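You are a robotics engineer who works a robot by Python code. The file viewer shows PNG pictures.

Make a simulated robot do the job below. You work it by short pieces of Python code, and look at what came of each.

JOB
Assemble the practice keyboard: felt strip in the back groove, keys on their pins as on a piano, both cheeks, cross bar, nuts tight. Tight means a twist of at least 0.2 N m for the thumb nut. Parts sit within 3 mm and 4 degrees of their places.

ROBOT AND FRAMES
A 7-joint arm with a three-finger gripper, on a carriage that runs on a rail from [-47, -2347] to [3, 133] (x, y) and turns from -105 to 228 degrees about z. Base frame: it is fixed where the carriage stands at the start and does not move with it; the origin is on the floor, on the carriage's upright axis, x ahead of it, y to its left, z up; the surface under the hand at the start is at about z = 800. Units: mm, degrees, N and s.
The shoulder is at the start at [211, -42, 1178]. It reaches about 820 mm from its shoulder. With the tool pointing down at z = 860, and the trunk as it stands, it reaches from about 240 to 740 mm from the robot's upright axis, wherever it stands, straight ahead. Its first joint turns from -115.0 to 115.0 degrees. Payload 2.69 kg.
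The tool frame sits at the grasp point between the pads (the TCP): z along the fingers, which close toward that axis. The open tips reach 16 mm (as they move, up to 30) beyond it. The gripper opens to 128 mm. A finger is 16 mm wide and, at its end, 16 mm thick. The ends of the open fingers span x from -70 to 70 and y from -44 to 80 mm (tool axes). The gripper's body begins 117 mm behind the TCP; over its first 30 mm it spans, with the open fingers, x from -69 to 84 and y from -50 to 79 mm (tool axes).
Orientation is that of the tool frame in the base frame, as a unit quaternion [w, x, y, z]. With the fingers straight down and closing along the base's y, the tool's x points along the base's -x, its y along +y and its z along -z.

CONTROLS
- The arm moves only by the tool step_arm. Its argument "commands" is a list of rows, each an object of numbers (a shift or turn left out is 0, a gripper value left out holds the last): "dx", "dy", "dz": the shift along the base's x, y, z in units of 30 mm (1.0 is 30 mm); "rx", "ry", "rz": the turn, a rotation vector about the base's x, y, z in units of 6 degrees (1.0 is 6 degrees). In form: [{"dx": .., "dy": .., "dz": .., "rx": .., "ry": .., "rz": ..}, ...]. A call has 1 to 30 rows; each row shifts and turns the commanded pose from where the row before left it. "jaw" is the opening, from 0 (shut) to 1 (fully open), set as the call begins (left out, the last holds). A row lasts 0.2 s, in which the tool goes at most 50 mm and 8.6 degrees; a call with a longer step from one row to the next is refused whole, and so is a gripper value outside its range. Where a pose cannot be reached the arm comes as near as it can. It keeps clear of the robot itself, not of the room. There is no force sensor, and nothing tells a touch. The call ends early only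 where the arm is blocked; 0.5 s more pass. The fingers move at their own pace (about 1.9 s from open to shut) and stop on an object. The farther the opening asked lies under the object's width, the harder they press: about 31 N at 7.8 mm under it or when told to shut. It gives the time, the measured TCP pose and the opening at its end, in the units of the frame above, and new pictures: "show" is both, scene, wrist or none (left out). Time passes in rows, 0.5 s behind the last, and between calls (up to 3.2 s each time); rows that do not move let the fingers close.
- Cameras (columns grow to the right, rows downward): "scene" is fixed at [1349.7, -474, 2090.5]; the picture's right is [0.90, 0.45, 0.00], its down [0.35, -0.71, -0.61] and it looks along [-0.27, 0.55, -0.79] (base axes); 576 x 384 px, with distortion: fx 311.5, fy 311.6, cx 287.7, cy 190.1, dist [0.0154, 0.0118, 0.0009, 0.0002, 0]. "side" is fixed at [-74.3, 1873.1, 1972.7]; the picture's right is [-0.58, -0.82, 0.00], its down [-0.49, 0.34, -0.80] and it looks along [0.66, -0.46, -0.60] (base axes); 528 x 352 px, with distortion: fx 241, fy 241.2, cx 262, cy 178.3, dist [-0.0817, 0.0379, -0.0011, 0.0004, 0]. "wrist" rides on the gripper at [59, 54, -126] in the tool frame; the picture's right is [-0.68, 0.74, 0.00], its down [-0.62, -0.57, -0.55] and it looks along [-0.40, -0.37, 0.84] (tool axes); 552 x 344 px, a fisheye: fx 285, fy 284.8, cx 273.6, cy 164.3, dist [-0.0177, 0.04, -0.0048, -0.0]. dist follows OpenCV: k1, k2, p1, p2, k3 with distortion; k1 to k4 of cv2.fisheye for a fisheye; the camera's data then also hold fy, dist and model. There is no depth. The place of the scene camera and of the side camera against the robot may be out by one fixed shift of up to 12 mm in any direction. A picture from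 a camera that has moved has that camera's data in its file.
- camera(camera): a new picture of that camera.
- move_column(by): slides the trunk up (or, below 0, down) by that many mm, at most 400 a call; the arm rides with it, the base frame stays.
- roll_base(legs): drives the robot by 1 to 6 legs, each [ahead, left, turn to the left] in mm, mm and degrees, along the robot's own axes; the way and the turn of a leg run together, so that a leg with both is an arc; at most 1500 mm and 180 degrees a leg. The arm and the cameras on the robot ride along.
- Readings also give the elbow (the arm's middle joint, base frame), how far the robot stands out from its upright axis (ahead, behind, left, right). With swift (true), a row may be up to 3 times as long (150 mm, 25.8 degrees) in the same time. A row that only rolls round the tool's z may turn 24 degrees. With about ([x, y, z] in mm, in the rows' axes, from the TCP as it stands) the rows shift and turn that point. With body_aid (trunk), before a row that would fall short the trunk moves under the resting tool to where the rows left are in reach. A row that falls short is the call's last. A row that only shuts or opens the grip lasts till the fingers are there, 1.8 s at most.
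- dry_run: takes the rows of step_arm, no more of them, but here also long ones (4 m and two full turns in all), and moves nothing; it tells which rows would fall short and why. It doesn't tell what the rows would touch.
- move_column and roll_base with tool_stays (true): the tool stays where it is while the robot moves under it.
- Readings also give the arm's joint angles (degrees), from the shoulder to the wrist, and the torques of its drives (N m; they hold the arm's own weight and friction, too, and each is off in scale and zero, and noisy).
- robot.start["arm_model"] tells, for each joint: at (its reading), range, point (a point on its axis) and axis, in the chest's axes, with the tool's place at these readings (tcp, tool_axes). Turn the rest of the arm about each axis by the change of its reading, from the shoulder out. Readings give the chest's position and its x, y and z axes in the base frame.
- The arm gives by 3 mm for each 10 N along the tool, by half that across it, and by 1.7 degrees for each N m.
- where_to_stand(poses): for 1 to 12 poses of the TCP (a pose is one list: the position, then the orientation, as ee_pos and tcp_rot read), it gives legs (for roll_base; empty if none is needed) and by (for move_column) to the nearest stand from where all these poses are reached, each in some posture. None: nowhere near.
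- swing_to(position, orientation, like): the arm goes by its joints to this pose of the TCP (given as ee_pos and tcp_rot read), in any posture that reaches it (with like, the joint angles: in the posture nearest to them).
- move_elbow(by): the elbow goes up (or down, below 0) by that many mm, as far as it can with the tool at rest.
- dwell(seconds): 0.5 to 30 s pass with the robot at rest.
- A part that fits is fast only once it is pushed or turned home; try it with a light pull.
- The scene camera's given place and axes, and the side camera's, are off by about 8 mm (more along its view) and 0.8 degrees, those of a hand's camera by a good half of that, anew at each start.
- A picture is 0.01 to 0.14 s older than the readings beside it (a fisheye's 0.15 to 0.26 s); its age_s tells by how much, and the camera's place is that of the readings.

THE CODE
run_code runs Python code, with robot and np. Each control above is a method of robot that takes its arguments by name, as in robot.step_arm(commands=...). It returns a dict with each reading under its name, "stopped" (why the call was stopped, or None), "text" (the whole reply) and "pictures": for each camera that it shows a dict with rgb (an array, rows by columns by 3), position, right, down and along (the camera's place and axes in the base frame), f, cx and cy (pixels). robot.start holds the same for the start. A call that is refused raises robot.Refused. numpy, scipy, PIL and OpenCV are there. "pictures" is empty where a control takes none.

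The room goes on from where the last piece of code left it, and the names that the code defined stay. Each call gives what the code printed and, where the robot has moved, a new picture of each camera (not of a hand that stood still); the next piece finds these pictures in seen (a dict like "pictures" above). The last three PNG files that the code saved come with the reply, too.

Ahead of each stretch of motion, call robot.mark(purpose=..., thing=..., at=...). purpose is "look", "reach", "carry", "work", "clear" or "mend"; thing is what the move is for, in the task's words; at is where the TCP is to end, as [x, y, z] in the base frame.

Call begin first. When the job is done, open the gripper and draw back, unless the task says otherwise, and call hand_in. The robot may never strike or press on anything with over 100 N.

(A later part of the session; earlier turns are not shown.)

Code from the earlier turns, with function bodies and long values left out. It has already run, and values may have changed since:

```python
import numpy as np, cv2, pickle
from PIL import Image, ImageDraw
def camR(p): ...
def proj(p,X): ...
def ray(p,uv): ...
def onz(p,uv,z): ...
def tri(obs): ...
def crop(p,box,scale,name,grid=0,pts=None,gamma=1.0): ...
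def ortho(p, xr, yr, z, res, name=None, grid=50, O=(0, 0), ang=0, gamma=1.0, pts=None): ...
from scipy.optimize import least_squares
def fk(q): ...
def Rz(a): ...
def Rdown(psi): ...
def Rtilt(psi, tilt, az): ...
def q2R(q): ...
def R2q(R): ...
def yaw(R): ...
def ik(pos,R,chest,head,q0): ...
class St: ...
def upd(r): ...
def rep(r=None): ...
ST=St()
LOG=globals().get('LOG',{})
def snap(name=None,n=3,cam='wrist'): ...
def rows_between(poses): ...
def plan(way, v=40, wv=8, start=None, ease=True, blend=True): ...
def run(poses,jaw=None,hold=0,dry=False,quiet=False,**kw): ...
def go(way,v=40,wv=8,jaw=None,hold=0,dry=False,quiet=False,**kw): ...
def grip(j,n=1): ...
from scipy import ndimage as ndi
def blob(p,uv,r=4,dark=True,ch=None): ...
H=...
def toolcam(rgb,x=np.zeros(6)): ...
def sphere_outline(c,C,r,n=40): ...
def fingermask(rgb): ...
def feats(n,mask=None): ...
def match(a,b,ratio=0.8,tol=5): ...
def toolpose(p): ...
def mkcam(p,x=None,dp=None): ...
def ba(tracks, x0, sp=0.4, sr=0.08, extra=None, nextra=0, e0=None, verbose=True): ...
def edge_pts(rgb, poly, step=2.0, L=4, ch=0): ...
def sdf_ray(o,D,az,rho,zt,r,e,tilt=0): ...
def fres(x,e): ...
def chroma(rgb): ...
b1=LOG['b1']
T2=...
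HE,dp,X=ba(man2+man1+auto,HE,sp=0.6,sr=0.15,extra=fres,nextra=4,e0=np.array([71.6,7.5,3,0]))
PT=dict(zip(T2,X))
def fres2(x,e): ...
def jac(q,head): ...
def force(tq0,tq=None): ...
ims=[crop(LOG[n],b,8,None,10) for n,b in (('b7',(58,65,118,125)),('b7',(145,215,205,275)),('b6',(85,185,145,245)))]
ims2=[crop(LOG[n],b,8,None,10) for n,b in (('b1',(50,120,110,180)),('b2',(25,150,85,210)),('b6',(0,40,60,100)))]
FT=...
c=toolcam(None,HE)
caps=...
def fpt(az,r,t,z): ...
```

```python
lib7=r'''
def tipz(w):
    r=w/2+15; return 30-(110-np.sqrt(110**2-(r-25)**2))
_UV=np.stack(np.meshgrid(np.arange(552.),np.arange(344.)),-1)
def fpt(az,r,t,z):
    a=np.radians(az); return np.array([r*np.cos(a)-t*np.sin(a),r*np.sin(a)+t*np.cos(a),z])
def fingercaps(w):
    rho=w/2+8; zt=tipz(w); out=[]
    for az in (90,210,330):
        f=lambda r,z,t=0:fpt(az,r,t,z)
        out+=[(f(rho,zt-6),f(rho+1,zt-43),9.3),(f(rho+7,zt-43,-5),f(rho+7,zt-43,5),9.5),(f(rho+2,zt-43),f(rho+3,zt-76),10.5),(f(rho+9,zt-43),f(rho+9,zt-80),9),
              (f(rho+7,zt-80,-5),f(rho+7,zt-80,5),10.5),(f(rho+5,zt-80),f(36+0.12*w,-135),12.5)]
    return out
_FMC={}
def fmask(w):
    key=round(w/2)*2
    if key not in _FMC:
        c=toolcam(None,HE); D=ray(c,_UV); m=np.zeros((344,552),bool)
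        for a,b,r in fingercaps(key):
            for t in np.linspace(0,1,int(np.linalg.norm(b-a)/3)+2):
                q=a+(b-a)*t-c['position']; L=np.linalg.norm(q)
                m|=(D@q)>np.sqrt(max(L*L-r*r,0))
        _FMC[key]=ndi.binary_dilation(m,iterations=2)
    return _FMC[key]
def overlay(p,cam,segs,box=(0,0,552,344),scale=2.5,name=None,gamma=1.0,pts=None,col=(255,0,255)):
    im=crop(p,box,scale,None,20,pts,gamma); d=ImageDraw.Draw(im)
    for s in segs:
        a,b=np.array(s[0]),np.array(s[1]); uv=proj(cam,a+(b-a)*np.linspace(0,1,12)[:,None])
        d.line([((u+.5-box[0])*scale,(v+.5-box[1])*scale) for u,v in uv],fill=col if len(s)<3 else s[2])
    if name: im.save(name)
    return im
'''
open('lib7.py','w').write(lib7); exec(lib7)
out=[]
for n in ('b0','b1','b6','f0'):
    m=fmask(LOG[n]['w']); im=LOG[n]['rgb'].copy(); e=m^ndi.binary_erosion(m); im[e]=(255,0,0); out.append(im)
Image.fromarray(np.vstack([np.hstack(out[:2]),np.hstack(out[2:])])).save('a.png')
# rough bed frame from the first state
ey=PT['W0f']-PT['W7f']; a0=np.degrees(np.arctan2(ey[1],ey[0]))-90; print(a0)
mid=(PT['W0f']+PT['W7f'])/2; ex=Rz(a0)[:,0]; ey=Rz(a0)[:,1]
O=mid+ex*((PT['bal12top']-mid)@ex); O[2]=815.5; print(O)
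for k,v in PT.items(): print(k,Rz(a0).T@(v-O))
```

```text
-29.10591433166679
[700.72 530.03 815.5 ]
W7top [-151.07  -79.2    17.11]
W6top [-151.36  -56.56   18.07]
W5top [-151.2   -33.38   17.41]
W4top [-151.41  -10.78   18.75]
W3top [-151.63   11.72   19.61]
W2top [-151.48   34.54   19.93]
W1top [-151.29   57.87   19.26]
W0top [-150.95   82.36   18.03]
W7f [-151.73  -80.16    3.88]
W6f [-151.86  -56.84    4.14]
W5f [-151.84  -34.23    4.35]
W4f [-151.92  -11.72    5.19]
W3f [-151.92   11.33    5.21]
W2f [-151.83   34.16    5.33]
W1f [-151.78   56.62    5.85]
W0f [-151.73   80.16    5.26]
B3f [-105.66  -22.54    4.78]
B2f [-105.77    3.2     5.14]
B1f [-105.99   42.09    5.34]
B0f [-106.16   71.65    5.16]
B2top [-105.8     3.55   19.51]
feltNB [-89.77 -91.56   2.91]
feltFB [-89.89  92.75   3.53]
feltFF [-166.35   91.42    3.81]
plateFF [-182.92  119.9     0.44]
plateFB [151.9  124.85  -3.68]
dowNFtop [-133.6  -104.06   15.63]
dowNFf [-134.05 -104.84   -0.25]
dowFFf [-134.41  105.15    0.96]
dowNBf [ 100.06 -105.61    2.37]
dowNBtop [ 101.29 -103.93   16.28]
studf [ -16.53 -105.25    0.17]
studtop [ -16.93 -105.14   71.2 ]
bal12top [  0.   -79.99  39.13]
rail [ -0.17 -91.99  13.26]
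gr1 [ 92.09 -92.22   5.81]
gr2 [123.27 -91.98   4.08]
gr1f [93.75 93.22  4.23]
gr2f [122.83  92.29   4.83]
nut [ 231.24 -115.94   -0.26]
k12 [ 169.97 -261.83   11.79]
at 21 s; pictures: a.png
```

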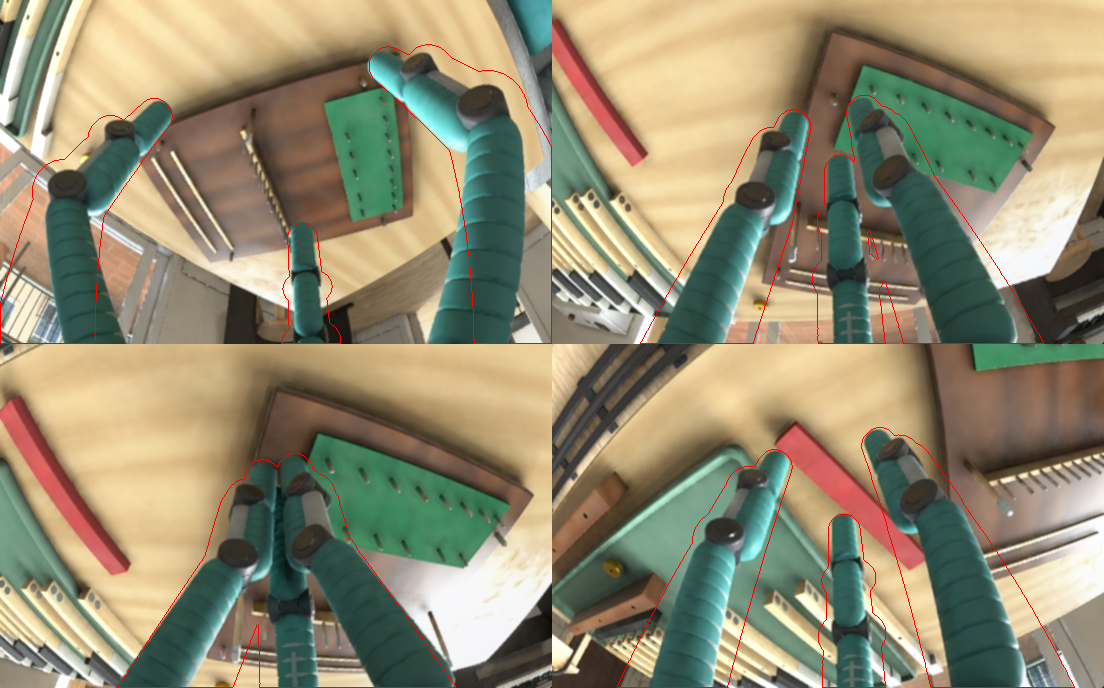

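```python
lib8=r'''
def fingercaps(w):
    rho=w/2+8; zt=tipz(w); out=[]
    for az in (90,210,330):
        f=lambda r,z,t=0:fpt(az,r,t,z)
        out+=[(f(rho,zt-6),f(rho+1,zt-43),8.8),(f(rho+6,zt-43,-4),f(rho+6,zt-43,4),8.5),(f(rho+2,zt-43),f(rho+2,zt-76),9.8),(f(rho+8,zt-43),f(rho+8,zt-80),7),
              (f(rho+6,zt-80,-4),f(rho+6,zt-80,4),9),(f(rho+5,zt-80),f(35+0.05*w,-135),10)]
    return out
_FMC={}
def prep(p):
    if 'spl' not in p:
        f=p['rgb'].astype(float)
        p['spl']=[ndi.spline_filter(f[...,k]) for k in range(3)]
        teal=(f[...,1]>1.3*f[...,0])&(f[...,2]>0.86*f[...,1])&(f[...,1]>45)
        teal=ndi.binary_dilation(ndi.binary_opening(teal,iterations=2),iterations=3)
        p['mask']=(fmask(p['w'])|(teal&ndi.binary_dilation(fmask(p['w']),iterations=25))) if p['model']=='fisheye' else np.zeros(f.shape[:2],bool)
    return p
def samp(p,uv):
    return np.stack([ndi.map_coordinates(s,[uv[...,1],uv[...,0]],order=3,prefilter=False,mode='nearest') for s in p['spl']],-1)
def box_hit(o,X,B):
    # B=(R,t,lo,hi): is the sight line o->X blocked by the box
    R,t,lo,hi=B; a=(o-t)@R; b=(X-t)@R; d=b-a; d=np.where(np.abs(d)<1e-9,1e-9,d)
    t0=(np.array(lo)-a)/d; t1=(np.array(hi)-a)/d
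    tn_=np.minimum(t0,t1).max(-1); tf=np.maximum(t0,t1).min(-1)
    return (tn_<tf)&(tn_<0.995)&(tf>0)
def measure(p,cam,A,B,kind,arg=None,L=3.0,step=4.0,occl=(),thr=6):
    # returns t, uv, normal, strength along the segment A-B
    A=np.asarray(A,float); B=np.asarray(B,float); prep(p)
    tt=np.linspace(0,1,60); uv=proj(cam,A+(B-A)*tt[:,None]); s=np.r_[0,np.cumsum(np.linalg.norm(np.diff(uv,axis=0),axis=1))]
    if s[-1]<2.5 or s[-1]>3000: return None
    n=max(1,int(s[-1]/step)); t=np.interp((np.arange(n)+.5)/n*s[-1],s,tt); X=A+(B-A)*t[:,None]
    U=proj(cam,X); T=proj(cam,X+(B-A)/np.linalg.norm(B-A)*.5)-U; T/=np.linalg.norm(T,axis=1)[:,None]; N=np.c_[-T[:,1],T[:,0]]
    Hh,Ww=p['rgb'].shape[:2]; ok=(U[:,0]>4)&(U[:,0]<Ww-5)&(U[:,1]>4)&(U[:,1]<Hh-5)
    ui=np.clip(np.round(U).astype(int),0,[Ww-1,Hh-1]); ok&=~p['mask'][ui[:,1],ui[:,0]]
    for Bx in occl: ok&=~box_hit(cam['position'],X,Bx)
    if not ok.any(): return None
    t,X,U,T,N=t[ok],X[ok],U[ok],T[ok],N[ok]
    hl=min(step,s[-1]/n)/2
    def prof(off): # off: (n,m) offsets along the normal
        return np.mean([samp(p,U[:,None,:]+N[:,None,:]*off[...,None]+T[:,None,:]*k) for k in np.linspace(-hl,hl,5)*.8],0)
    ds=np.arange(-L,L+.01,.1); o=np.tile(ds,(len(t),1))
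    def grad(o): return prof(o+.5)-prof(o-.5)
    if kind=='edge':
        g=grad(o)
        if arg is None: sc=np.linalg.norm(g,axis=-1)
        else:
            ins,col=arg   # direction (3d) toward the inside, colour weights that rise toward it
            sg=np.sign(((proj(cam,X+np.array(ins)*.5)-U)*N).sum(1)); sc=(g@np.array(col))*sg[:,None]
    else:
        if kind=='pin':
            v=X-cam['position']; side=np.cross(v,B-A); side/=np.linalg.norm(side,axis=1)[:,None]; off=side*arg
        else: off=np.array(arg,float)
        hw=np.abs(((proj(cam,X+off)-U)*N).sum(1)); hw=np.maximum(hw,1.1)[:,None]
        g1=grad(o-hw); g2=-grad(o+hw)
        if kind=='pin': sc=np.sqrt(np.clip((g1*g2).sum(-1),0,None))
        else: sc=np.sqrt(np.clip(g1.sum(-1),0,None)*np.clip(g2.sum(-1),0,None))/1.7
    k=(sc*np.exp(-(ds/(1.6*L))**2)).argmax(1); res=[]
    for i in range(len(t)):
        j=k[i]
        while 0<j<len(ds)-1 and (sc[i,j+1]>sc[i,j] or sc[i,j-1]>sc[i,j]): j+=1 if sc[i,j+1]>sc[i,j] else -1
        if j in (0,len(ds)-1) or sc[i,j]<thr: continue
        res.append((t[i],*(U[i]+N[i]*ds[j]),*N[i],sc[i,j]))
    return np.array(res) if res else None
BP=dict(xw=-151.8,pitch=22.9,xb=-105.8,hf=4,gx0=-166.3,gx1=-89.8,gy=92,hr=13.3,ry=92,g0=92.5,g1=123,hg=4.5,sx=-16.7,sy=105,dx0=-134,dx1=100.5,px0=-183,px1=150,py=121)
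for i,y in enumerate((71.7,42.3,3.2,-22.7,-48.7)): BP['yb%d'%i]=y
for i,y in enumerate((84.9,71.7,57.2,42.3,29.4,16.3,3.2,-9.8,-22.7,-35.8,-48.7,-62,-80.1)): BP['y%d'%i]=y
def bedprims(b):
    P={}; G=(-.7,.7,0); h=b['hf']
    P['gF']=((b['gx0'],-b['gy']+2,h),(b['gx0'],b['gy']-2,h),'edge',((1,0,0),G))
    P['gB']=((b['gx1'],-b['gy']+2,h),(b['gx1'],b['gy']-2,h),'edge',((-1,0,0),G))
    P['gN']=((b['gx0']+2,-b['gy'],h),(b['gx1']-2,-b['gy'],h),'edge',((0,1,0),G))
    P['gX']=((b['gx0']+2,b['gy'],h),(b['gx1']-2,b['gy'],h),'edge',((0,-1,0),G))
    P['rail']=((0,-b['ry']+2,b['hr']),(0,b['ry']-2,b['hr']),'stripe',(3,0,0))
    for g in ('g0','g1'): P[g]=((b[g],-b['ry']+2,b['hg']),(b[g],b['ry']-2,b['hg']),'stripe',(2.5,0,0))
    for i in range(8):
        y=(3.5-i)*b['pitch']; P['W%d'%i]=((b['xw'],y,5.5),(b['xw'],y,16),'pin',1.5)
    for i in range(5):
        y=b['yb%d'%i]; P['B%d'%i]=((b['xb'],y,5.5),(b['xb'],y,16),'pin',1.5)
    for i in range(13):
        y=b['y%d'%i]; P['P%d'%i]=((0,y,16),(0,y,36),'pin',1.5)
    for s,n in ((-1,'N'),(1,'X')):
        P['stud'+n]=((b['sx'],s*b['sy'],2),(b['sx'],s*b['sy'],50),'pin',2.8)
        P['d0'+n]=((b['dx0'],s*b['sy'],2),(b['dx0'],s*b['sy'],13),'pin',2.9)
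        P['d1'+n]=((b['dx1'],s*b['sy'],2),(b['dx1'],s*b['sy'],13),'pin',2.9)
    return P
def bedT(B): return Rz(B[3]),np.array(B[:3])
def camin(cam,R,t):
    q=dict(cam); q.update(position=R.T@(cam['position']-t),right=R.T@cam['right'],down=R.T@cam['down'],along=R.T@cam['along']); return q
def meas_all(p,cam,prims,L=3,occl=(),step=4.0):
    out={}
    for k,(A,B,kind,arg) in prims.items():
        m=measure(p,cam,A,B,kind,arg,L,step,occl)
        if m is not None: out[k]=m
    return out
def res_all(cam,prims,ms):
    if not ms: return np.zeros(0)
    X=np.vstack([np.array(prims[k][0])+(np.array(prims[k][1])-np.array(prims[k][0]))*m[:,:1] for k,m in ms.items()]); M=np.vstack(list(ms.values()))
    return ((proj(cam,X)-M[:,1:3])*M[:,3:5]).sum(1)
def wts_all(ms):
    if not ms: return np.zeros(0)
    return np.concatenate([np.minimum(m[:,5]/25,1)*min(1,np.sqrt(12/len(m))) for m in ms.values()])
'''
open('lib8.py','w').write(lib8); exec(lib8)
B0=np.array([700.72,530.03,815.5,-29.106])
PR=bedprims(BP)
def fitview(p,B,dp0=np.zeros(6),prims=None,Ls=(5,3,2),occl=(),sp=1.5,sr=0.3,he=None,verbose=True):
    prims=prims or bedprims(BP); d=dp0.copy(); prep(p)
    for L in Ls:
        cam=camin(mkcam(p,he,d),*bedT(B)); ms=meas_all(p,cam,prims,L,occl); w=wts_all(ms)
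        f=lambda d:np.r_[res_all(camin(mkcam(p,he,d),*bedT(B)),prims,ms)*w/0.3,d[:3]/sp,d[3:]/sr]
        r=least_squares(f,d,loss='cauchy',f_scale=max(1.5,L-1)); d=r.x
    e=res_all(camin(mkcam(p,he,d),*bedT(B)),prims,ms)
    if verbose: print('dp',d,'n',len(e),'mad',np.median(np.abs(e)).round(2))
    return d,ms
DP={}
for n in ('s2','b0','b1','b2'):
    DP[n],ms=fitview(LOG[n],B0,dp.get(n,np.zeros(6)))
    if n in('b1','b0'):
        overlay(LOG[n],camin(mkcam(LOG[n],None,DP[n]),*bedT(B0)),[v[:2] for v in PR.values()],(130,20,520,310),3.6,n+'.png',pts=np.vstack([m[:,1:3] for m in ms.values()]),col=(255,255,0))
```

```text
dp [-0.84  5.5  -8.98  0.14 -0.41 -0.66] n 75 mad 0.21
dp [-1.32  1.64 -0.15  0.03  0.24  0.13] n 191 mad 0.23
dp [ 1.09 -0.54  1.83  0.09  0.26  0.13] n 164 mad 0.13
dp [ 0.65 -2.11  3.01  0.1   0.18  0.1 ] n 162 mad 0.18
at 21 s; pictures: b0.png, b1.png
```

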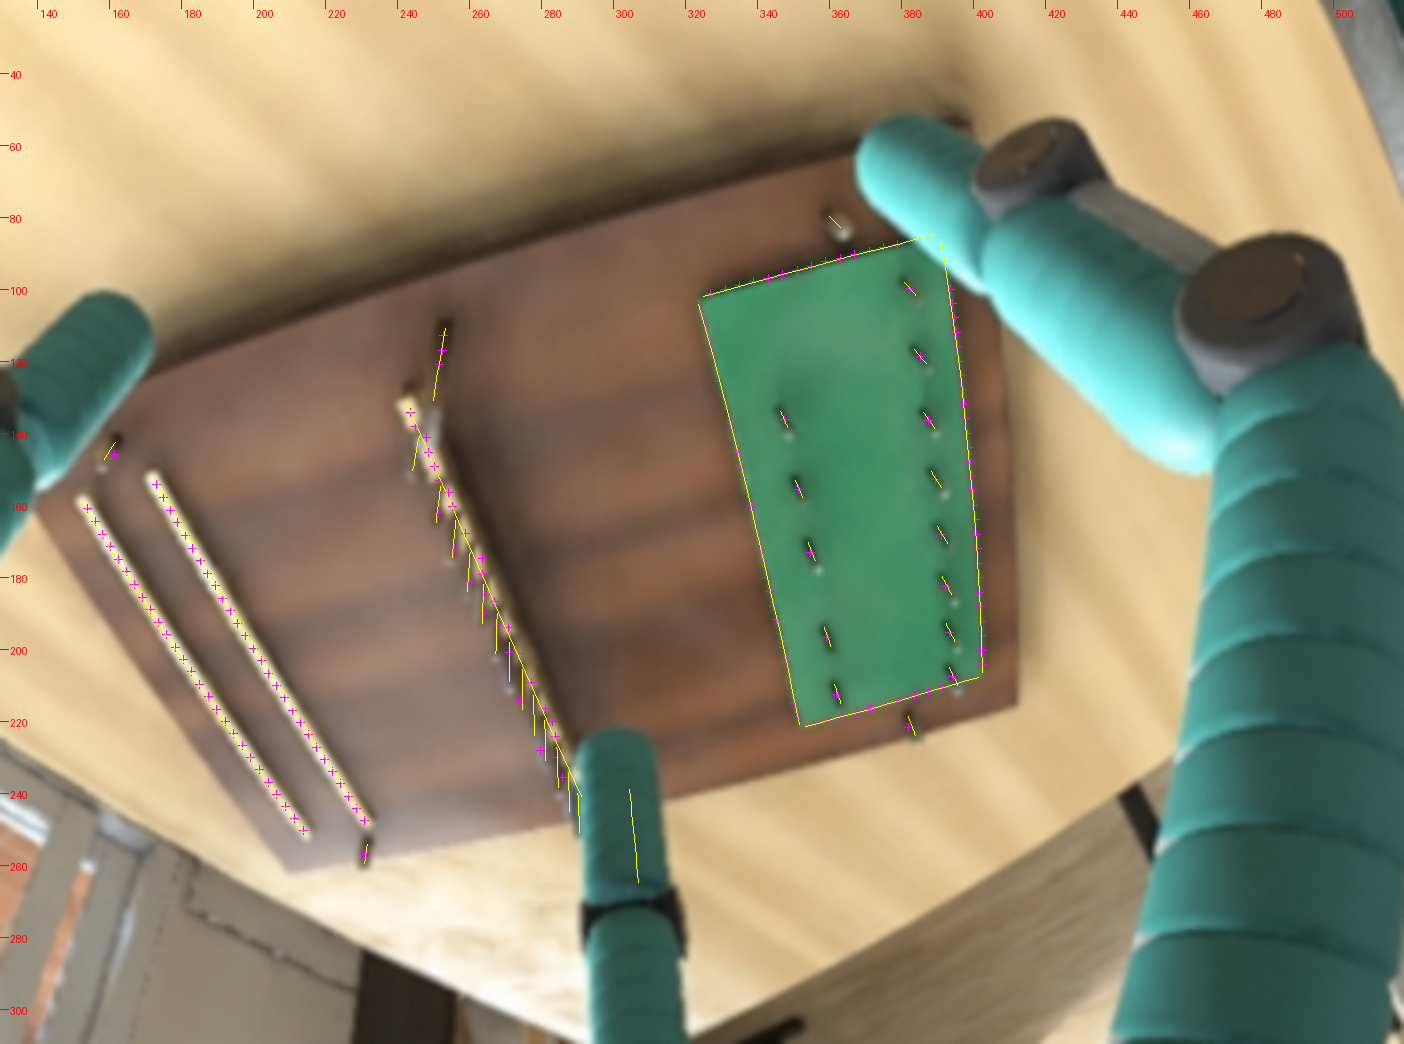

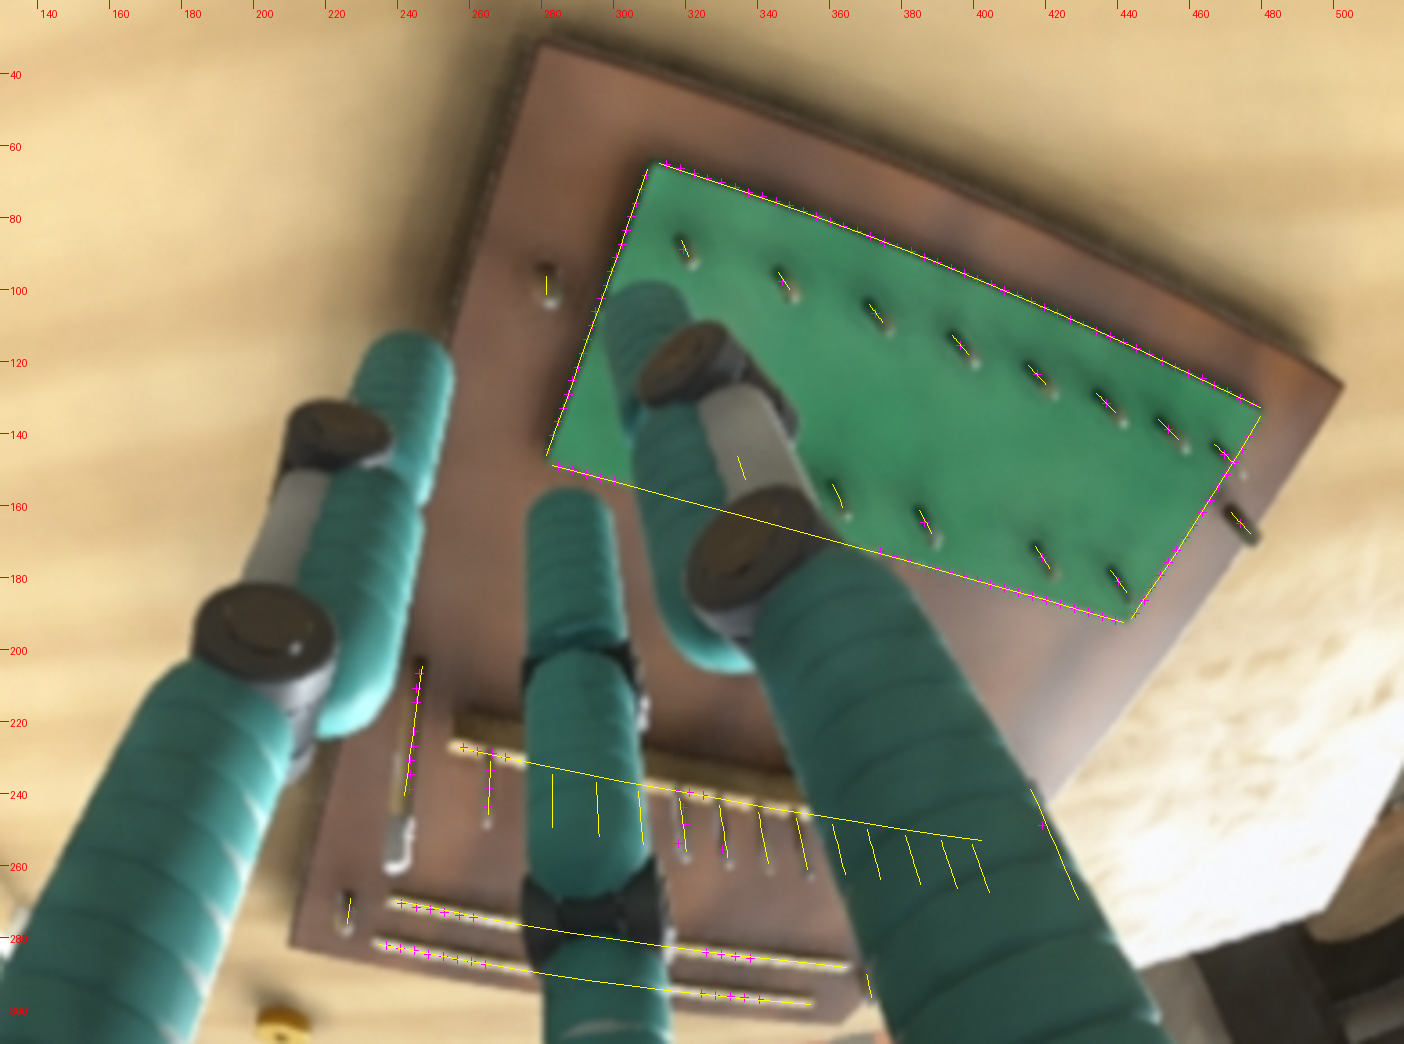

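```python
sc_=23.5/22.9
BP={k:v*sc_ for k,v in BP.items()}
B0=np.array([533+134*sc_*np.cos(np.radians(29.106))+105*sc_*np.sin(np.radians(29.106)),504-134*sc_*np.sin(np.radians(29.106))+105*sc_*np.cos(np.radians(29.106)),808.5,-29.106])
def bed_from_dowel(xy,a): 
    o=np.r_[xy,808.5]-Rz(a)@np.array([BP['dx0'],-BP['sy'],0]); return np.r_[o,a]
BS={'A':B0,'M':bed_from_dowel([457.5,446.5],-22.7),'F':bed_from_dowel([397.7,382.2],-14.3)}
def fitbed(p,B,Ls=(8,5,3),occl=(),prims=None):
    prims=prims or bedprims(BP); B=B.copy(); prep(p); c=mkcam(p)
    for L in Ls:
        ms=meas_all(p,camin(c,*bedT(B)),prims,L,occl); w=wts_all(ms)
        r=least_squares(lambda x:res_all(camin(c,*bedT([x[0],x[1],B[2],x[2]])),prims,ms)*w/0.5,B[[0,1,3]],loss='cauchy',f_scale=L); B[[0,1,3]]=r.x
    return B
BS['A']=fitbed(b1,BS['A']); BS['M']=fitbed(LOG['b6'],BS['M']); BS['F']=fitbed(LOG['b8'],BS['F']); print(BS)
VS={'b0':'A','b1':'A','b2':'A','b3':'A','b6':'M','b7':'F','b8':'F','f0':'F'}
for n,s_ in VS.items(): DP[n],_=fitview(LOG[n],BS[s_])
lib9=r'''
def globalfit(VS,free,iters=2,sp=0.4,sr=0.1,occl=None,extra=None,primf=None):
    global HE,FE
    primf=primf or (lambda b,n:bedprims(b))
    vs=list(VS); ss=sorted(set(VS.values()))
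    for it in range(iters):
        MS={n:meas_all(LOG[n],camin(mkcam(LOG[n],HE,DP[n]),*bedT(BS[VS[n]])),primf(BP,n),2,(occl or {}).get(n,())) for n in vs}; WS={n:wts_all(MS[n]) for n in vs}
        b0_=np.array([BP[k] for k in free])
        x0=np.r_[HE,FE,BS[ss[0]][2],np.concatenate([BS[s][[0,1,3]] for s in ss]),np.concatenate([DP[n] for n in vs]),b0_]
        def un(x):
            he=x[:6]; fe=x[6:13]; z=x[13]; i=14
            Bs={s:np.array([x[i+3*j],x[i+3*j+1],z,x[i+3*j+2]]) for j,s in enumerate(ss)}; i+=3*len(ss)
            ds={n:x[i+6*j:i+6*j+6] for j,n in enumerate(vs)}; i+=6*len(vs)
            b=dict(BP); b.update(zip(free,x[i:])); return he,fe,Bs,ds,b
        cache={}
        def f(x):
            he,fe,Bs,ds,b=un(x); key=tuple(x[:13])
            if key not in cache: cache[key]=fres2(he,fe)*0.35
            return np.concatenate([res_all(camin(mkcam(LOG[n],he,ds[n]),*bedT(Bs[VS[n]])),primf(b,n),MS[n])*WS[n]/0.35 for n in vs]+[cache[key]]),np.concatenate([he[:3]/4,he[3:]/.6,[(fe[2]-3.5)/1]]+[np.r_[ds[n][:3]/sp,ds[n][3:]/sr] for n in vs]+[(x[len(x)-len(free):]-b0_)/1.5])
        x=x0.copy()
        for k in range(4):
            a,pr=f(x); w=1/np.sqrt(1+(a/2)**2); r=np.r_[a*w,pr]; J=[]
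            for j in range(len(x)):
                xx=x.copy(); xx[j]+=1e-3; a2,p2=f(xx); J.append((np.r_[a2*w,p2]-r)/1e-3)
            J=np.array(J).T; C=np.linalg.inv(J.T@J+1e-6*np.eye(len(x))); x-=C@J.T@r
        HE,FE,Bs,ds,b=un(x); BS.update(Bs); DP.update(ds); BP.update(b)
    sd=np.sqrt(np.diag(C))
    print('HE',HE,sd[:6],'FE',FE); print({k:v.round(2).tolist() for k,v in Bs.items()},'sd z',sd[13].round(2))
    for n in vs: print(n,DP[n])
    print({k:(round(BP[k],2),round(s,2)) for k,s in zip(free,sd[len(x)-len(free):])})
'''
open('lib9.py','w').write(lib9); exec(lib9)
FE=np.array([71.5,7.6,3.5,0,23.5,30,0])
free=[k for k in BP if k not in('px0','px1','py','ry')]
globalfit(VS,free)
```

```text
{'A': array([706.49, 530.15, 808.5 , -29.25]), 'M': array([627.22, 494.85, 808.5 , -21.7 ]), 'F': array([560.62, 454.04, 808.5 , -13.6 ])}
dp [-0.22 -1.63  0.17  0.02  0.21 -0.01] n 191 mad 0.22
dp [ 0.45 -0.3   0.52  0.09  0.28 -0.01] n 162 mad 0.11
dp [-0.1  -1.87  0.33  0.09  0.2  -0.05] n 161 mad 0.18
dp [ 0.58 -1.57 -0.85  0.16  0.12  0.07] n 156 mad 0.12
dp [ 0.   -0.29  0.13  0.2   0.08  0.05] n 152 mad 0.19
dp [ 1.37 -0.85 -0.46  0.19  0.12  0.3 ] n 153 mad 0.17
dp [ 0.86  0.2  -1.05  0.16  0.18  0.07] n 161 mad 0.19
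dp [0.63 0.55 0.49 0.21 0.21 0.28] n 155 mad 0.2
HE [ 1.55 -2.08  0.38  0.35  0.58  0.07] [0.46 0.41 1.08 0.09 0.08 0.07] FE [70.91  7.64  3.26  0.6  23.32 31.14  0.77]
{'A': [705.82, 532.38, 811.55, -29.25], 'F': [559.23, 454.49, 811.55, -13.8], 'M': [626.63, 495.89, 811.55, -21.73]} sd z 1.39
b0 [-0.26 -0.05  0.17  0.04  0.02 -0.05]
b1 [0.11 0.82 0.29 0.03 0.03 0.03]
b2 [-0.13 -0.51  0.22 -0.08 -0.01 -0.01]
b3 [ 0.28 -0.26 -0.4  -0.06  0.02  0.04]
b6 [ 0.    0.    0.38  0.02 -0.09  0.  ]
b7 [ 0.38 -0.58 -0.04  0.01 -0.03  0.07]
b8 [-0.02  0.45 -0.7  -0.01  0.01 -0.1 ]
f0 [-0.36  0.13  0.08  0.03  0.03  0.07]
{'xw': (np.float64(-155.39), np.float64(0.34)), 'pitch': (np.float64(23.75), np.float64(0.07)), 'xb': (np.float64(-107.98), np.float64(0.29)), 'hf': (np.float64(3.37), np.float64(0.9)), 'gx0': (np.float64(-170.63), np.float64(0.37)), 'gx1': (np.float64(-91.71), np.float64(0.23)), 'gy': (np.float64(95.06), np.float64(0.24)), 'hr': (np.float64(13.57), np.float64(0.88)), 'g0': (np.float64(95.47), np.float64(0.42)), 'g1': (np.float64(125.51), np.float64(0.48)), 'hg': (np.float64(5.5), np.float64(0.91)), 'sx': (np.float64(-16.23), np.float64(0.21)), 'sy': (np.float64(108.23), np.float64(0.26)), 'dx0': (np.float64(-137.32), np.float64(0.33)), 'dx1': (np.float64(104.63), np.float64(0.67)), 'yb0': (np.float64(74.45), np.float64(0.44)), 'yb1': (np.float64(43.96), np.float64(0.35)), 'yb2': (np.float64(3.32), np.float64(0.27)), 'yb3': (np.float64(-23.77), np.float64(0.25)), 'yb4': (np.float64(-50.95), np.float64(0.26)), 'y0': (np.float64(87.12), np.float64(1.5)), 'y1': (np.float64(73.58), np.float64(1.5)), 'y2': (np.float64(59.11), np.float64(1.14)), 'y3': (np.float64(42.09), np.float64(1.44)), 'y4': (np.float64(29.4), np.float64(0.54)), 'y5': (np.float64(15.73), np.float64(0.41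)), 'y6': (np.float64(2.36), np.float64(0.38)), 'y7': (np.float64(-11.18), np.float64(0.33)), 'y8': (np.float64(-24.41), np.float64(0.24)), 'y9': (np.float64(-37.97), np.float64(0.33)), 'y10': (np.float64(-51.42), np.float64(0.32)), 'y11': (np.float64(-64.7), np.float64(0.32)), 'y12': (np.float64(-83.15), np.float64(0.26))}
at 21 s; pictures: none, as the robot has not moved
```

```python
def C(n): return mkcam(LOG[n],HE,DP.get(n))
for k,d in FT.items(): print(k,*tri([(C(v),uv) for v,uv in d.items()]))
c=C('f0')
for z in (807,809):
    A=onz(c,[(244.5,80),(221.5,100.5),(357,225.7)],z); print(z,A.round(1).tolist(),np.linalg.norm(A[0]-A[1]),np.linalg.norm(A[2]-A[1]),np.degrees(np.arctan2(*(A[2]-A[1])[1::-1])))
for k,d in H.items():
    if len(d)>1: print(k,*tri([(C(n),uv) for n,uv in d.items()]))
print('nut',tri([(C(n),uv) for n,uv in T2['nut'].items()]))
```

```text
Atop [554.72 266.84 807.86] [array([-0.4,  0.2]), array([-0.3, -0. ]), array([1. , 0.3]), array([-0.2, -0.4])]
Btop [550.29 286.96 805.96] [array([0.1, 0.2]), array([-0.3, -0.1]), array([ 0.2, -0.2])]
Bbot [549.96 287.84 794.41] [array([-0.1,  0.4]), array([-0.3, -0.1]), array([ 0.4, -0.3])]
Ctop [366.67 249.08 809.95] [array([-0.1,  0.2]), array([ 0.1, -0.2])]
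Cbot [366.24 248.33 797.42] [array([-0.1,  0.1]), array([ 0.1, -0.1])]
807 [[425.7, 247.6, 807.0], [430.4, 223.5, 807.0], [613.1, 265.8, 807.0]] 24.60609236837226 187.53005247309457 13.053946758329802
809 [[425.3, 248.1, 809.0], [429.9, 224.2, 809.0], [610.8, 266.1, 809.0]] 24.364934349548676 185.69211838558277 13.053946758329818
k0 [ 700.45 -329.26  822.34] [array([0.2, 0.2]), array([-0.1, -0.2])]
k1 [ 700.76 -286.49  823.89] [array([0.1, 0.1]), array([-0.1, -0.1])]
k2 [ 701.93 -241.52  823.04] [array([0.2, 0.2]), array([-0.2, -0.2])]
k3 [ 703.09 -201.49  821.94] [array([0.2, 0.3]), array([-0.2, -0.2])]
k4 [ 703.55 -166.14  822.43] [array([0.1, 0.1]), array([-0.1, -0.1])]
k6 [705.28 -85.43 822.02] [array([0.1, 0.1]), array([-0.1, -0.1])]
k7 [705.76 -45.11 822.32] [array([0., 0.]), array([-0., -0.])]
k9 [713.18  40.69 802.11] [array([-0.9, -1.3]), array([0.3, 1.4])]
k10 [713.81 124.23 804.41] [array([-0.9, -1.3]), array([0.3, 1.5])]
k11 [708.55 161.88 822.69] [array([-5.5,  3.5]), array([4.6, 1.3]), array([ 1.8, -2.5])]
k12 [713.03 227.64 841.3 ] [array([-0.3, -0.4]), array([-0.1,  0.6])]
ch1a [ 483.85 -287.83  840.64] [array([0.1, 0.1]), array([-0.1, -0.1])]
ch1b [ 480.87 -177.26  806.64] [array([0.2, 0.2]), array([-0.1, -0.2])]
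nut (array([837.92, 321.91, 821.05]), [array([0.8, 1. ]), array([-0.9, -0.9])])
at 21 s; pictures: none, as the robot has not moved
```

```python
lib10=r'''
def snap(name=None,n=3,cam='wrist'):
    robot.camera(camera=cam)
    ims=[robot.camera(camera=cam)['pictures'][cam] for i in range(n)]
    p=dict(ims[-1]); p['rgb']=np.mean([i['rgb'] for i in ims],0).round().astype(np.uint8)
    dd=np.abs(ndi.gaussian_filter(ims[0]['rgb'].astype(float)-ims[-1]['rgb'],(1,1,0))).max()
    if dd>12: print('still moving?',round(dd))
    p['tcp']=ST.p.copy(); p['R']=ST.R.copy(); p['w']=ST.w; p['q']=ST.q.copy(); p['base']=ST.r['robot x, y, heading']; p['tq']=ST.tq.copy()
    if name:
        LOG[name]=p; pickle.dump(p,open('pic_%s.pkl'%name,'wb'))
    return p
def C(n): return mkcam(LOG[n],HE,DP.get(n))
def TC(p):
    c=toolcam(p['rgb'],HE); c['w']=p['w']; return c
'''
open('lib10.py','w').write(lib10); exec(lib10)
robot.mark(purpose='reach',thing='felt strip',at=[485.8,242.7,830.5])
Rf=Rdown(193.05)
go([([485.8,242.7,852],Rf),([485.8,242.7,830.5],Rf)],v=22,jaw=0.41)
tqf=ST.tq.copy()
p=snap('f2'); c=mkcam(p); print(c['T'])
ortho(c,(400,640),(170,340),808.5,5,'a.png',grid=20,pts=np.array([[425.4,248],[430,224],[611.4,266]]))
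```

```text
t 22.3 p [487.4, 242.9, 829.6] yaw 192.74 z-axis [ 0.24 -0.09] w 52.5 stop None
   q [5.7, 19.5, 33.1, 129.6, -5.2, 19.9, -13.4] tq [-1.44, 1.74, -12.36, -3.22, -0.19, -0.25, -0.1] base [2.4, 130.3, 29.0] chest z 1100.2
   err [ 1.6  0.2 -0.9] [-0.09 -0.24 -0.31]
[487.99 243.71 830.56]
at 22 s; pictures: scene, wrist, side, a.png
```

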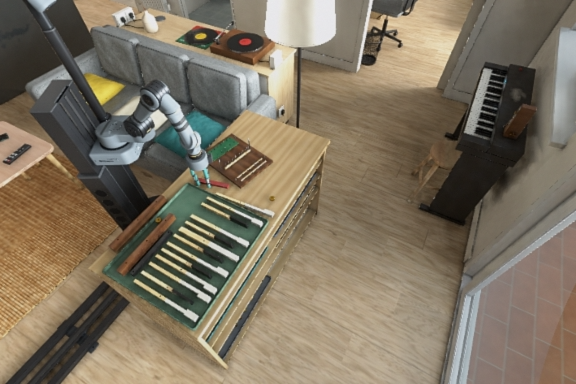

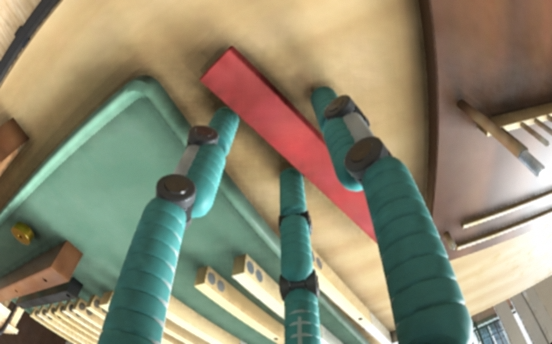

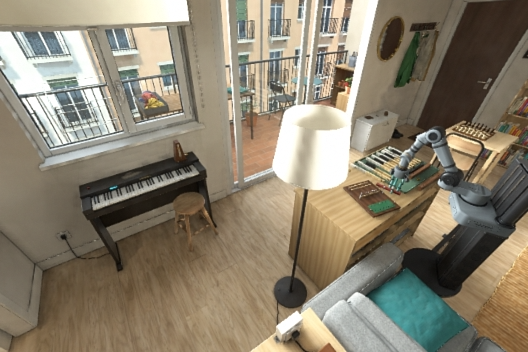

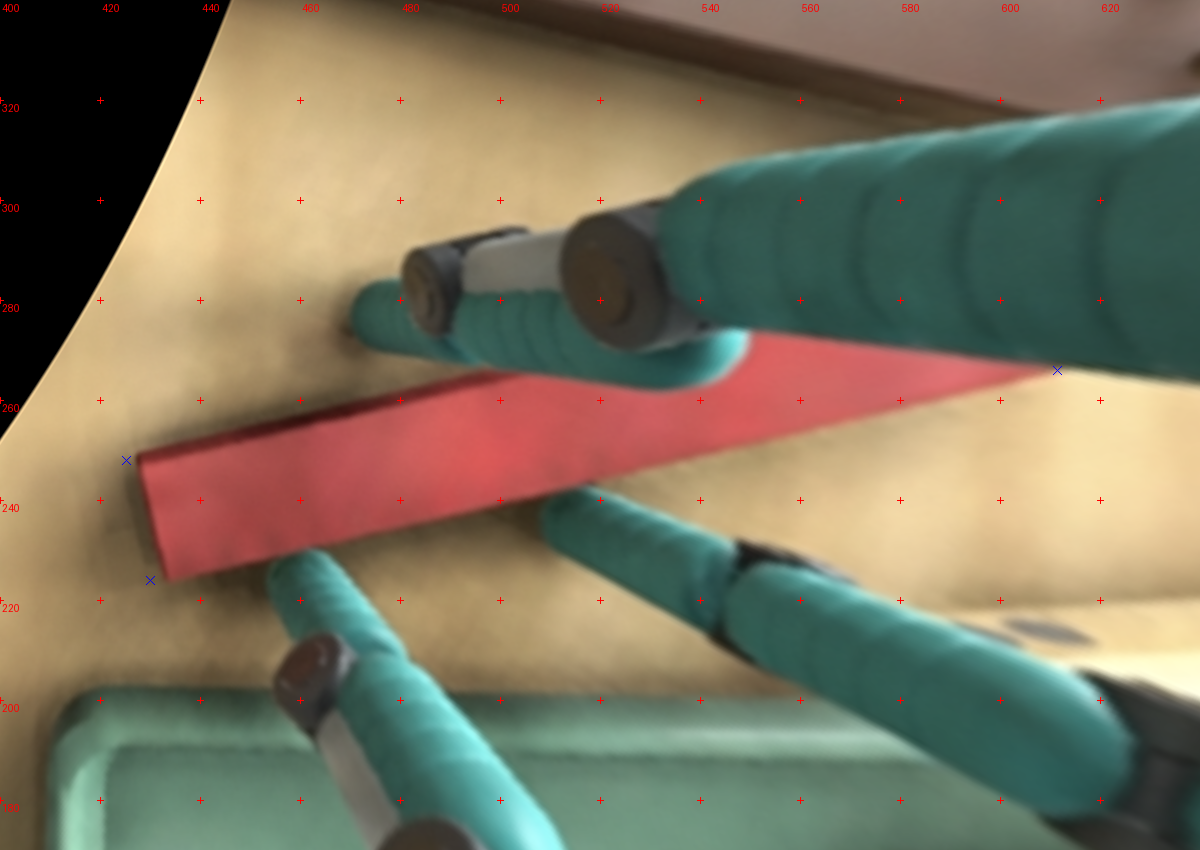

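```python
DP['f2'],ms=fitview(LOG['f2'],BS['F']); print({k:len(v) for k,v in ms.items()})
grip(30/128); print(force(tqf))
p=snap('f3')
crop(TC(p),(180,30,400,260),5.5,'a.png',10)
```

```text
dp [-0.15 -1.85 -0.02 -0.08  0.22  0.19] n 82 mad 0.08
{'rail': 10, 'g0': 20, 'g1': 22, 'P10': 3, 'P11': 6, 'P12': 6, 'studN': 13, 'd1N': 2}
t 23.5 p [487.4, 243.0, 829.7] yaw 193.21 z-axis [ 0.13 -0.1 ] w 36.8 stop None
   q [5.8, 19.4, 33.1, 129.6, -5.2, 19.8, -13.8] tq [-1.09, 1.63, -12.25, -3.52, -0.09, -0.13, -0.13] base [2.4, 130.3, 29.0] chest z 1100.2
[-0.23  0.09  0.92]
still moving? 13
at 24 s; pictures: scene, wrist, side, a.png
```

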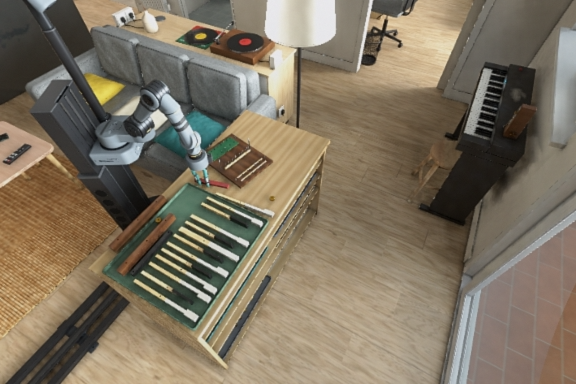

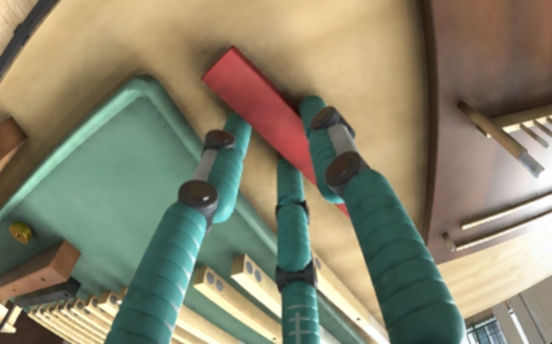

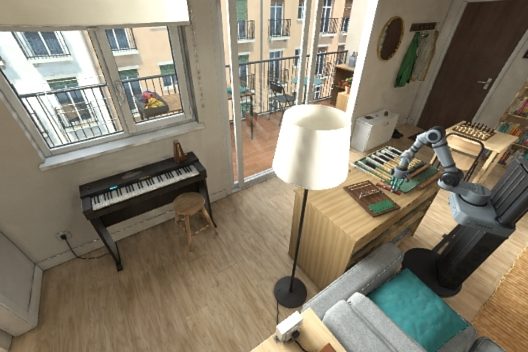

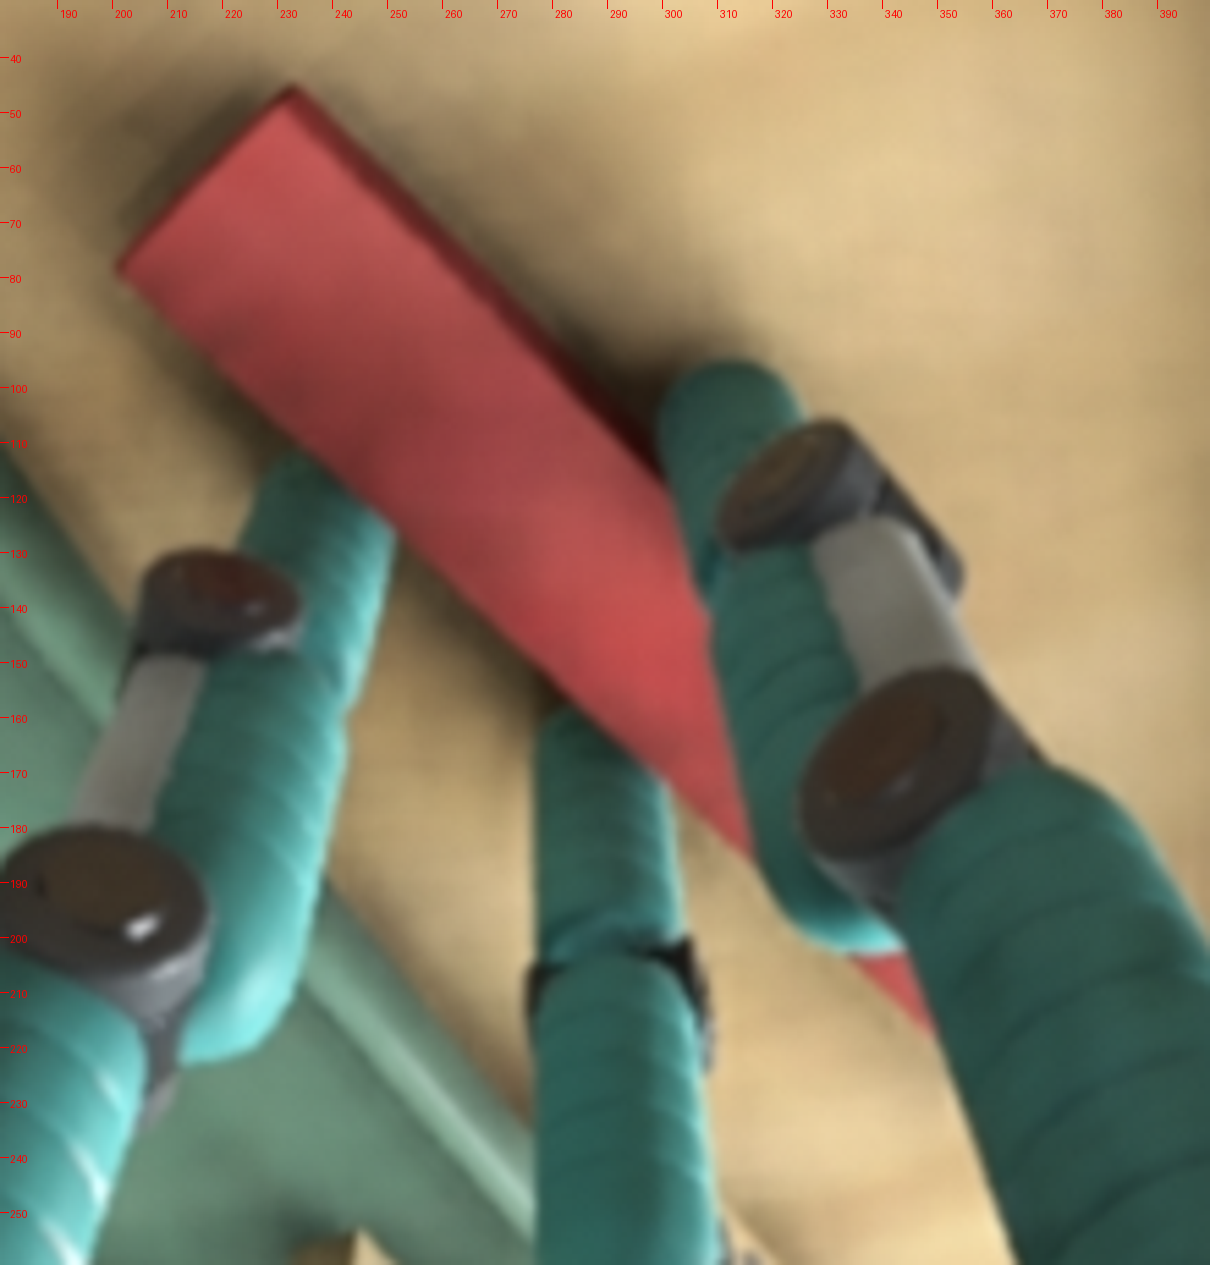

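```python
c=TC(LOG['f3'])
def onplane(c,uv,z):
    return onz(c,uv,z)
A=onz(c,[(232,47.8),(200.7,78),(316,186),(349,216)],21.5); print(A)
def bed2w(P,B=None):
    R,t=bedT(BS['F'] if B is None else B); return np.asarray(P,float)@R.T+t
gx=(BP['g0']+BP['g1'])/2
end=(A[0]+A[1])/2; ctr=end-[93,0,0]; print('felt centre in tool',ctr)
Rg=Rdown(BS['F'][3]+270)
tgt=bed2w([gx,0,12])-Rg@ctr; print(tgt)
robot.mark(purpose='carry',thing='felt strip',at=tgt.tolist())
go([(ST.p+[0,0,25],ST.R),([540,290,885],Rdown(210)),(tgt+[-15,-12,38],Rz(-5)@Rg),(tgt+[0,0,20],Rg)],v=35)
p=snap('f4'); DP['f4'],ms=fitview(p,BS['F']); print({k:len(v) for k,v in ms.items()})
overlay(p,camin(C('f4'),*bedT(BS['F'])),[v[:2] for v in bedprims(BP).values()],(0,0,552,344),2.6,'a.png',pts=np.vstack([m[:,1:3] for m in ms.values()]),col=(255,255,0))
```

```text
[[ 57.01  18.09  21.5 ]
 [ 57.6   -6.01  21.5 ]
 [-41.68  -6.09  21.5 ]
 [-80.87  -5.19  21.5 ]]
felt centre in tool [-35.69   6.04  21.5 ]
[663.87 392.02 845.05]
t 26.3 p [665.5, 393.9, 865.1] yaw 256.03 z-axis [ 0.07 -0.09] w 36.8 stop None
   q [10.3, -2.7, 61.6, 52.0, -22.4, 78.4, -76.4] tq [-0.85, 1.67, -18.96, -6.17, 0.0, -0.21, -0.08] base [2.4, 130.3, 29.0] chest z 1100.2
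   err [1.63 1.88 0.05] [-0.09 -0.07 -0.17]
still moving? 18
dp [-4.51  1.44 12.91  0.65 -4.52 -0.97] n 109 mad 0.28
{'gB': 12, 'rail': 38, 'g0': 23, 'P0': 2, 'P1': 2, 'P2': 2, 'P3': 1, 'P4': 3, 'P5': 3, 'P6': 4, 'P7': 4, 'P8': 4, 'P9': 3, 'd1N': 1, 'studX': 7}
at 26 s; pictures: scene, wrist, side, a.png
```

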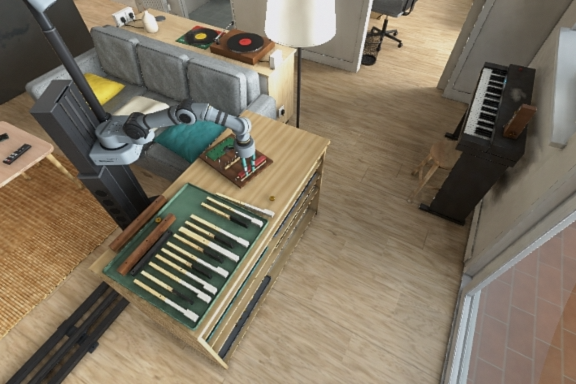

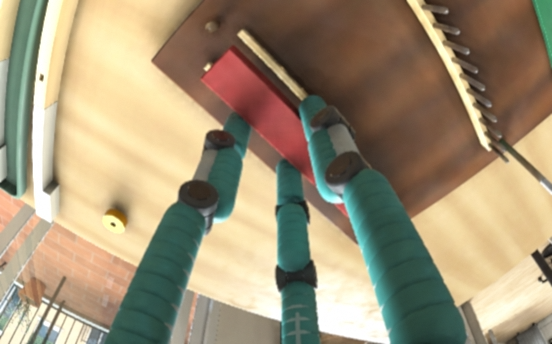

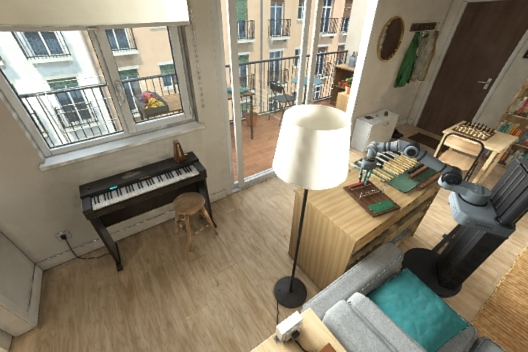

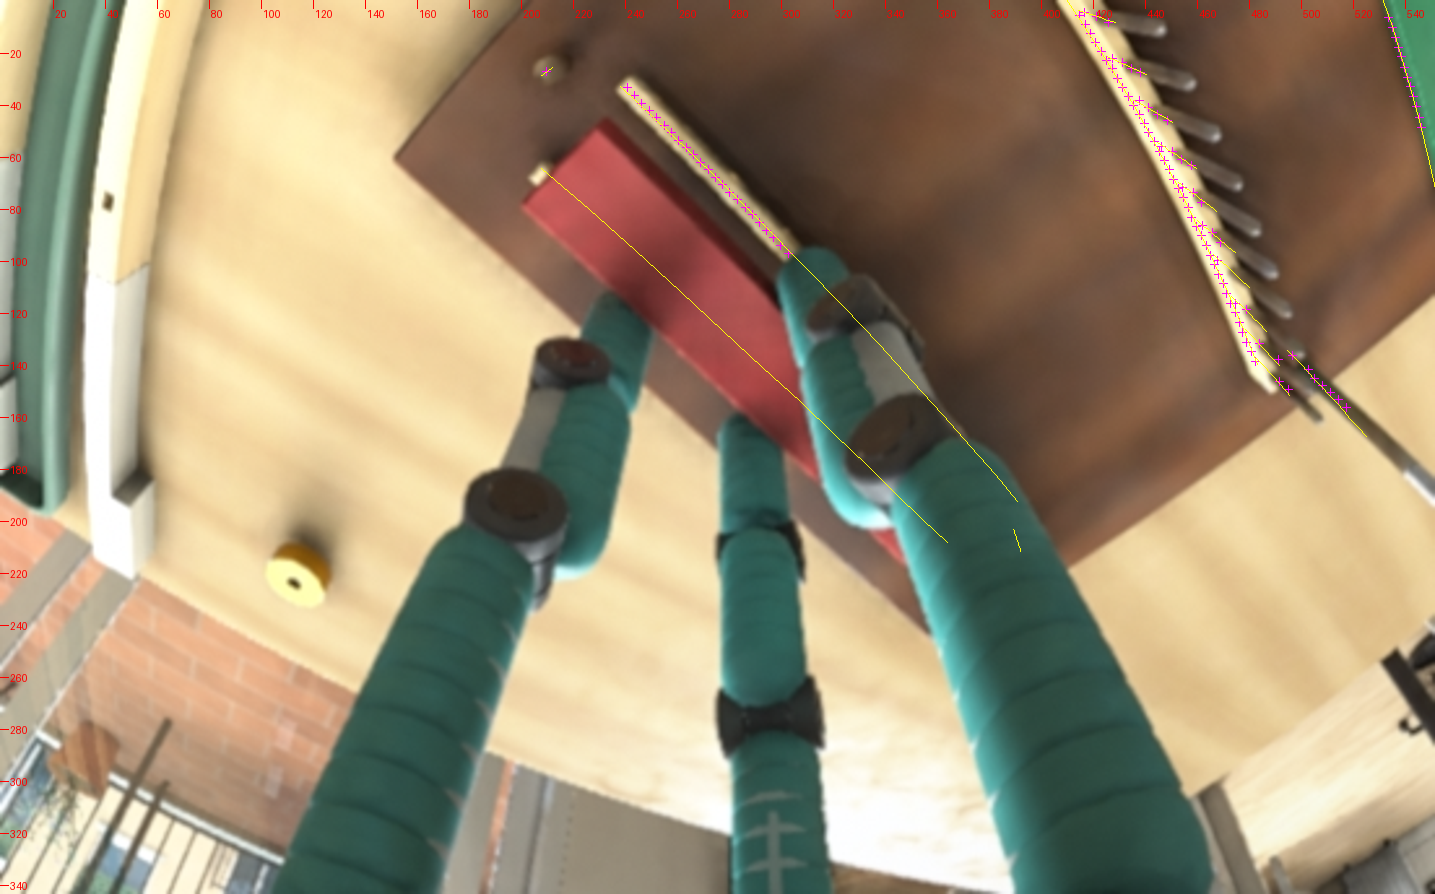

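```python
p=snap('f4')
a=robot.camera(camera='wrist')['pictures']['wrist']; b=robot.camera(camera='wrist')['pictures']['wrist']
print(np.abs(ndi.gaussian_filter(a['rgb'].astype(float)-b['rgb'],(1,1,0))).max(),a['position'],b['position'],p['position'],a['age_s'])
cam=camin(mkcam(p),*bedT(BS['F']))
segs=[v[:2] for v in bedprims(BP).values()]
overlay(p,cam,segs,(400,0,552,190),7,'a.png',col=(255,255,0),gamma=0.7)
overlay(p,cam,segs,(140,0,320,130),7,'b.png',col=(255,255,0),gamma=0.7)
print(onz(cam,[(150.5,60.5)],0), onz(cam,[(552,112),(411,219)],0))
```

```text
17.037038344738026 [596.9 349.7 991.1] [596.9 349.7 991.1] [596.9 349.7 991.1] 0.153
[[ 150.05 -125.87    0.  ]] [[-86.19 124.98   0.  ]
 [ 92.33 126.58   0.  ]]
at 26 s; pictures: a.png, b.png
```

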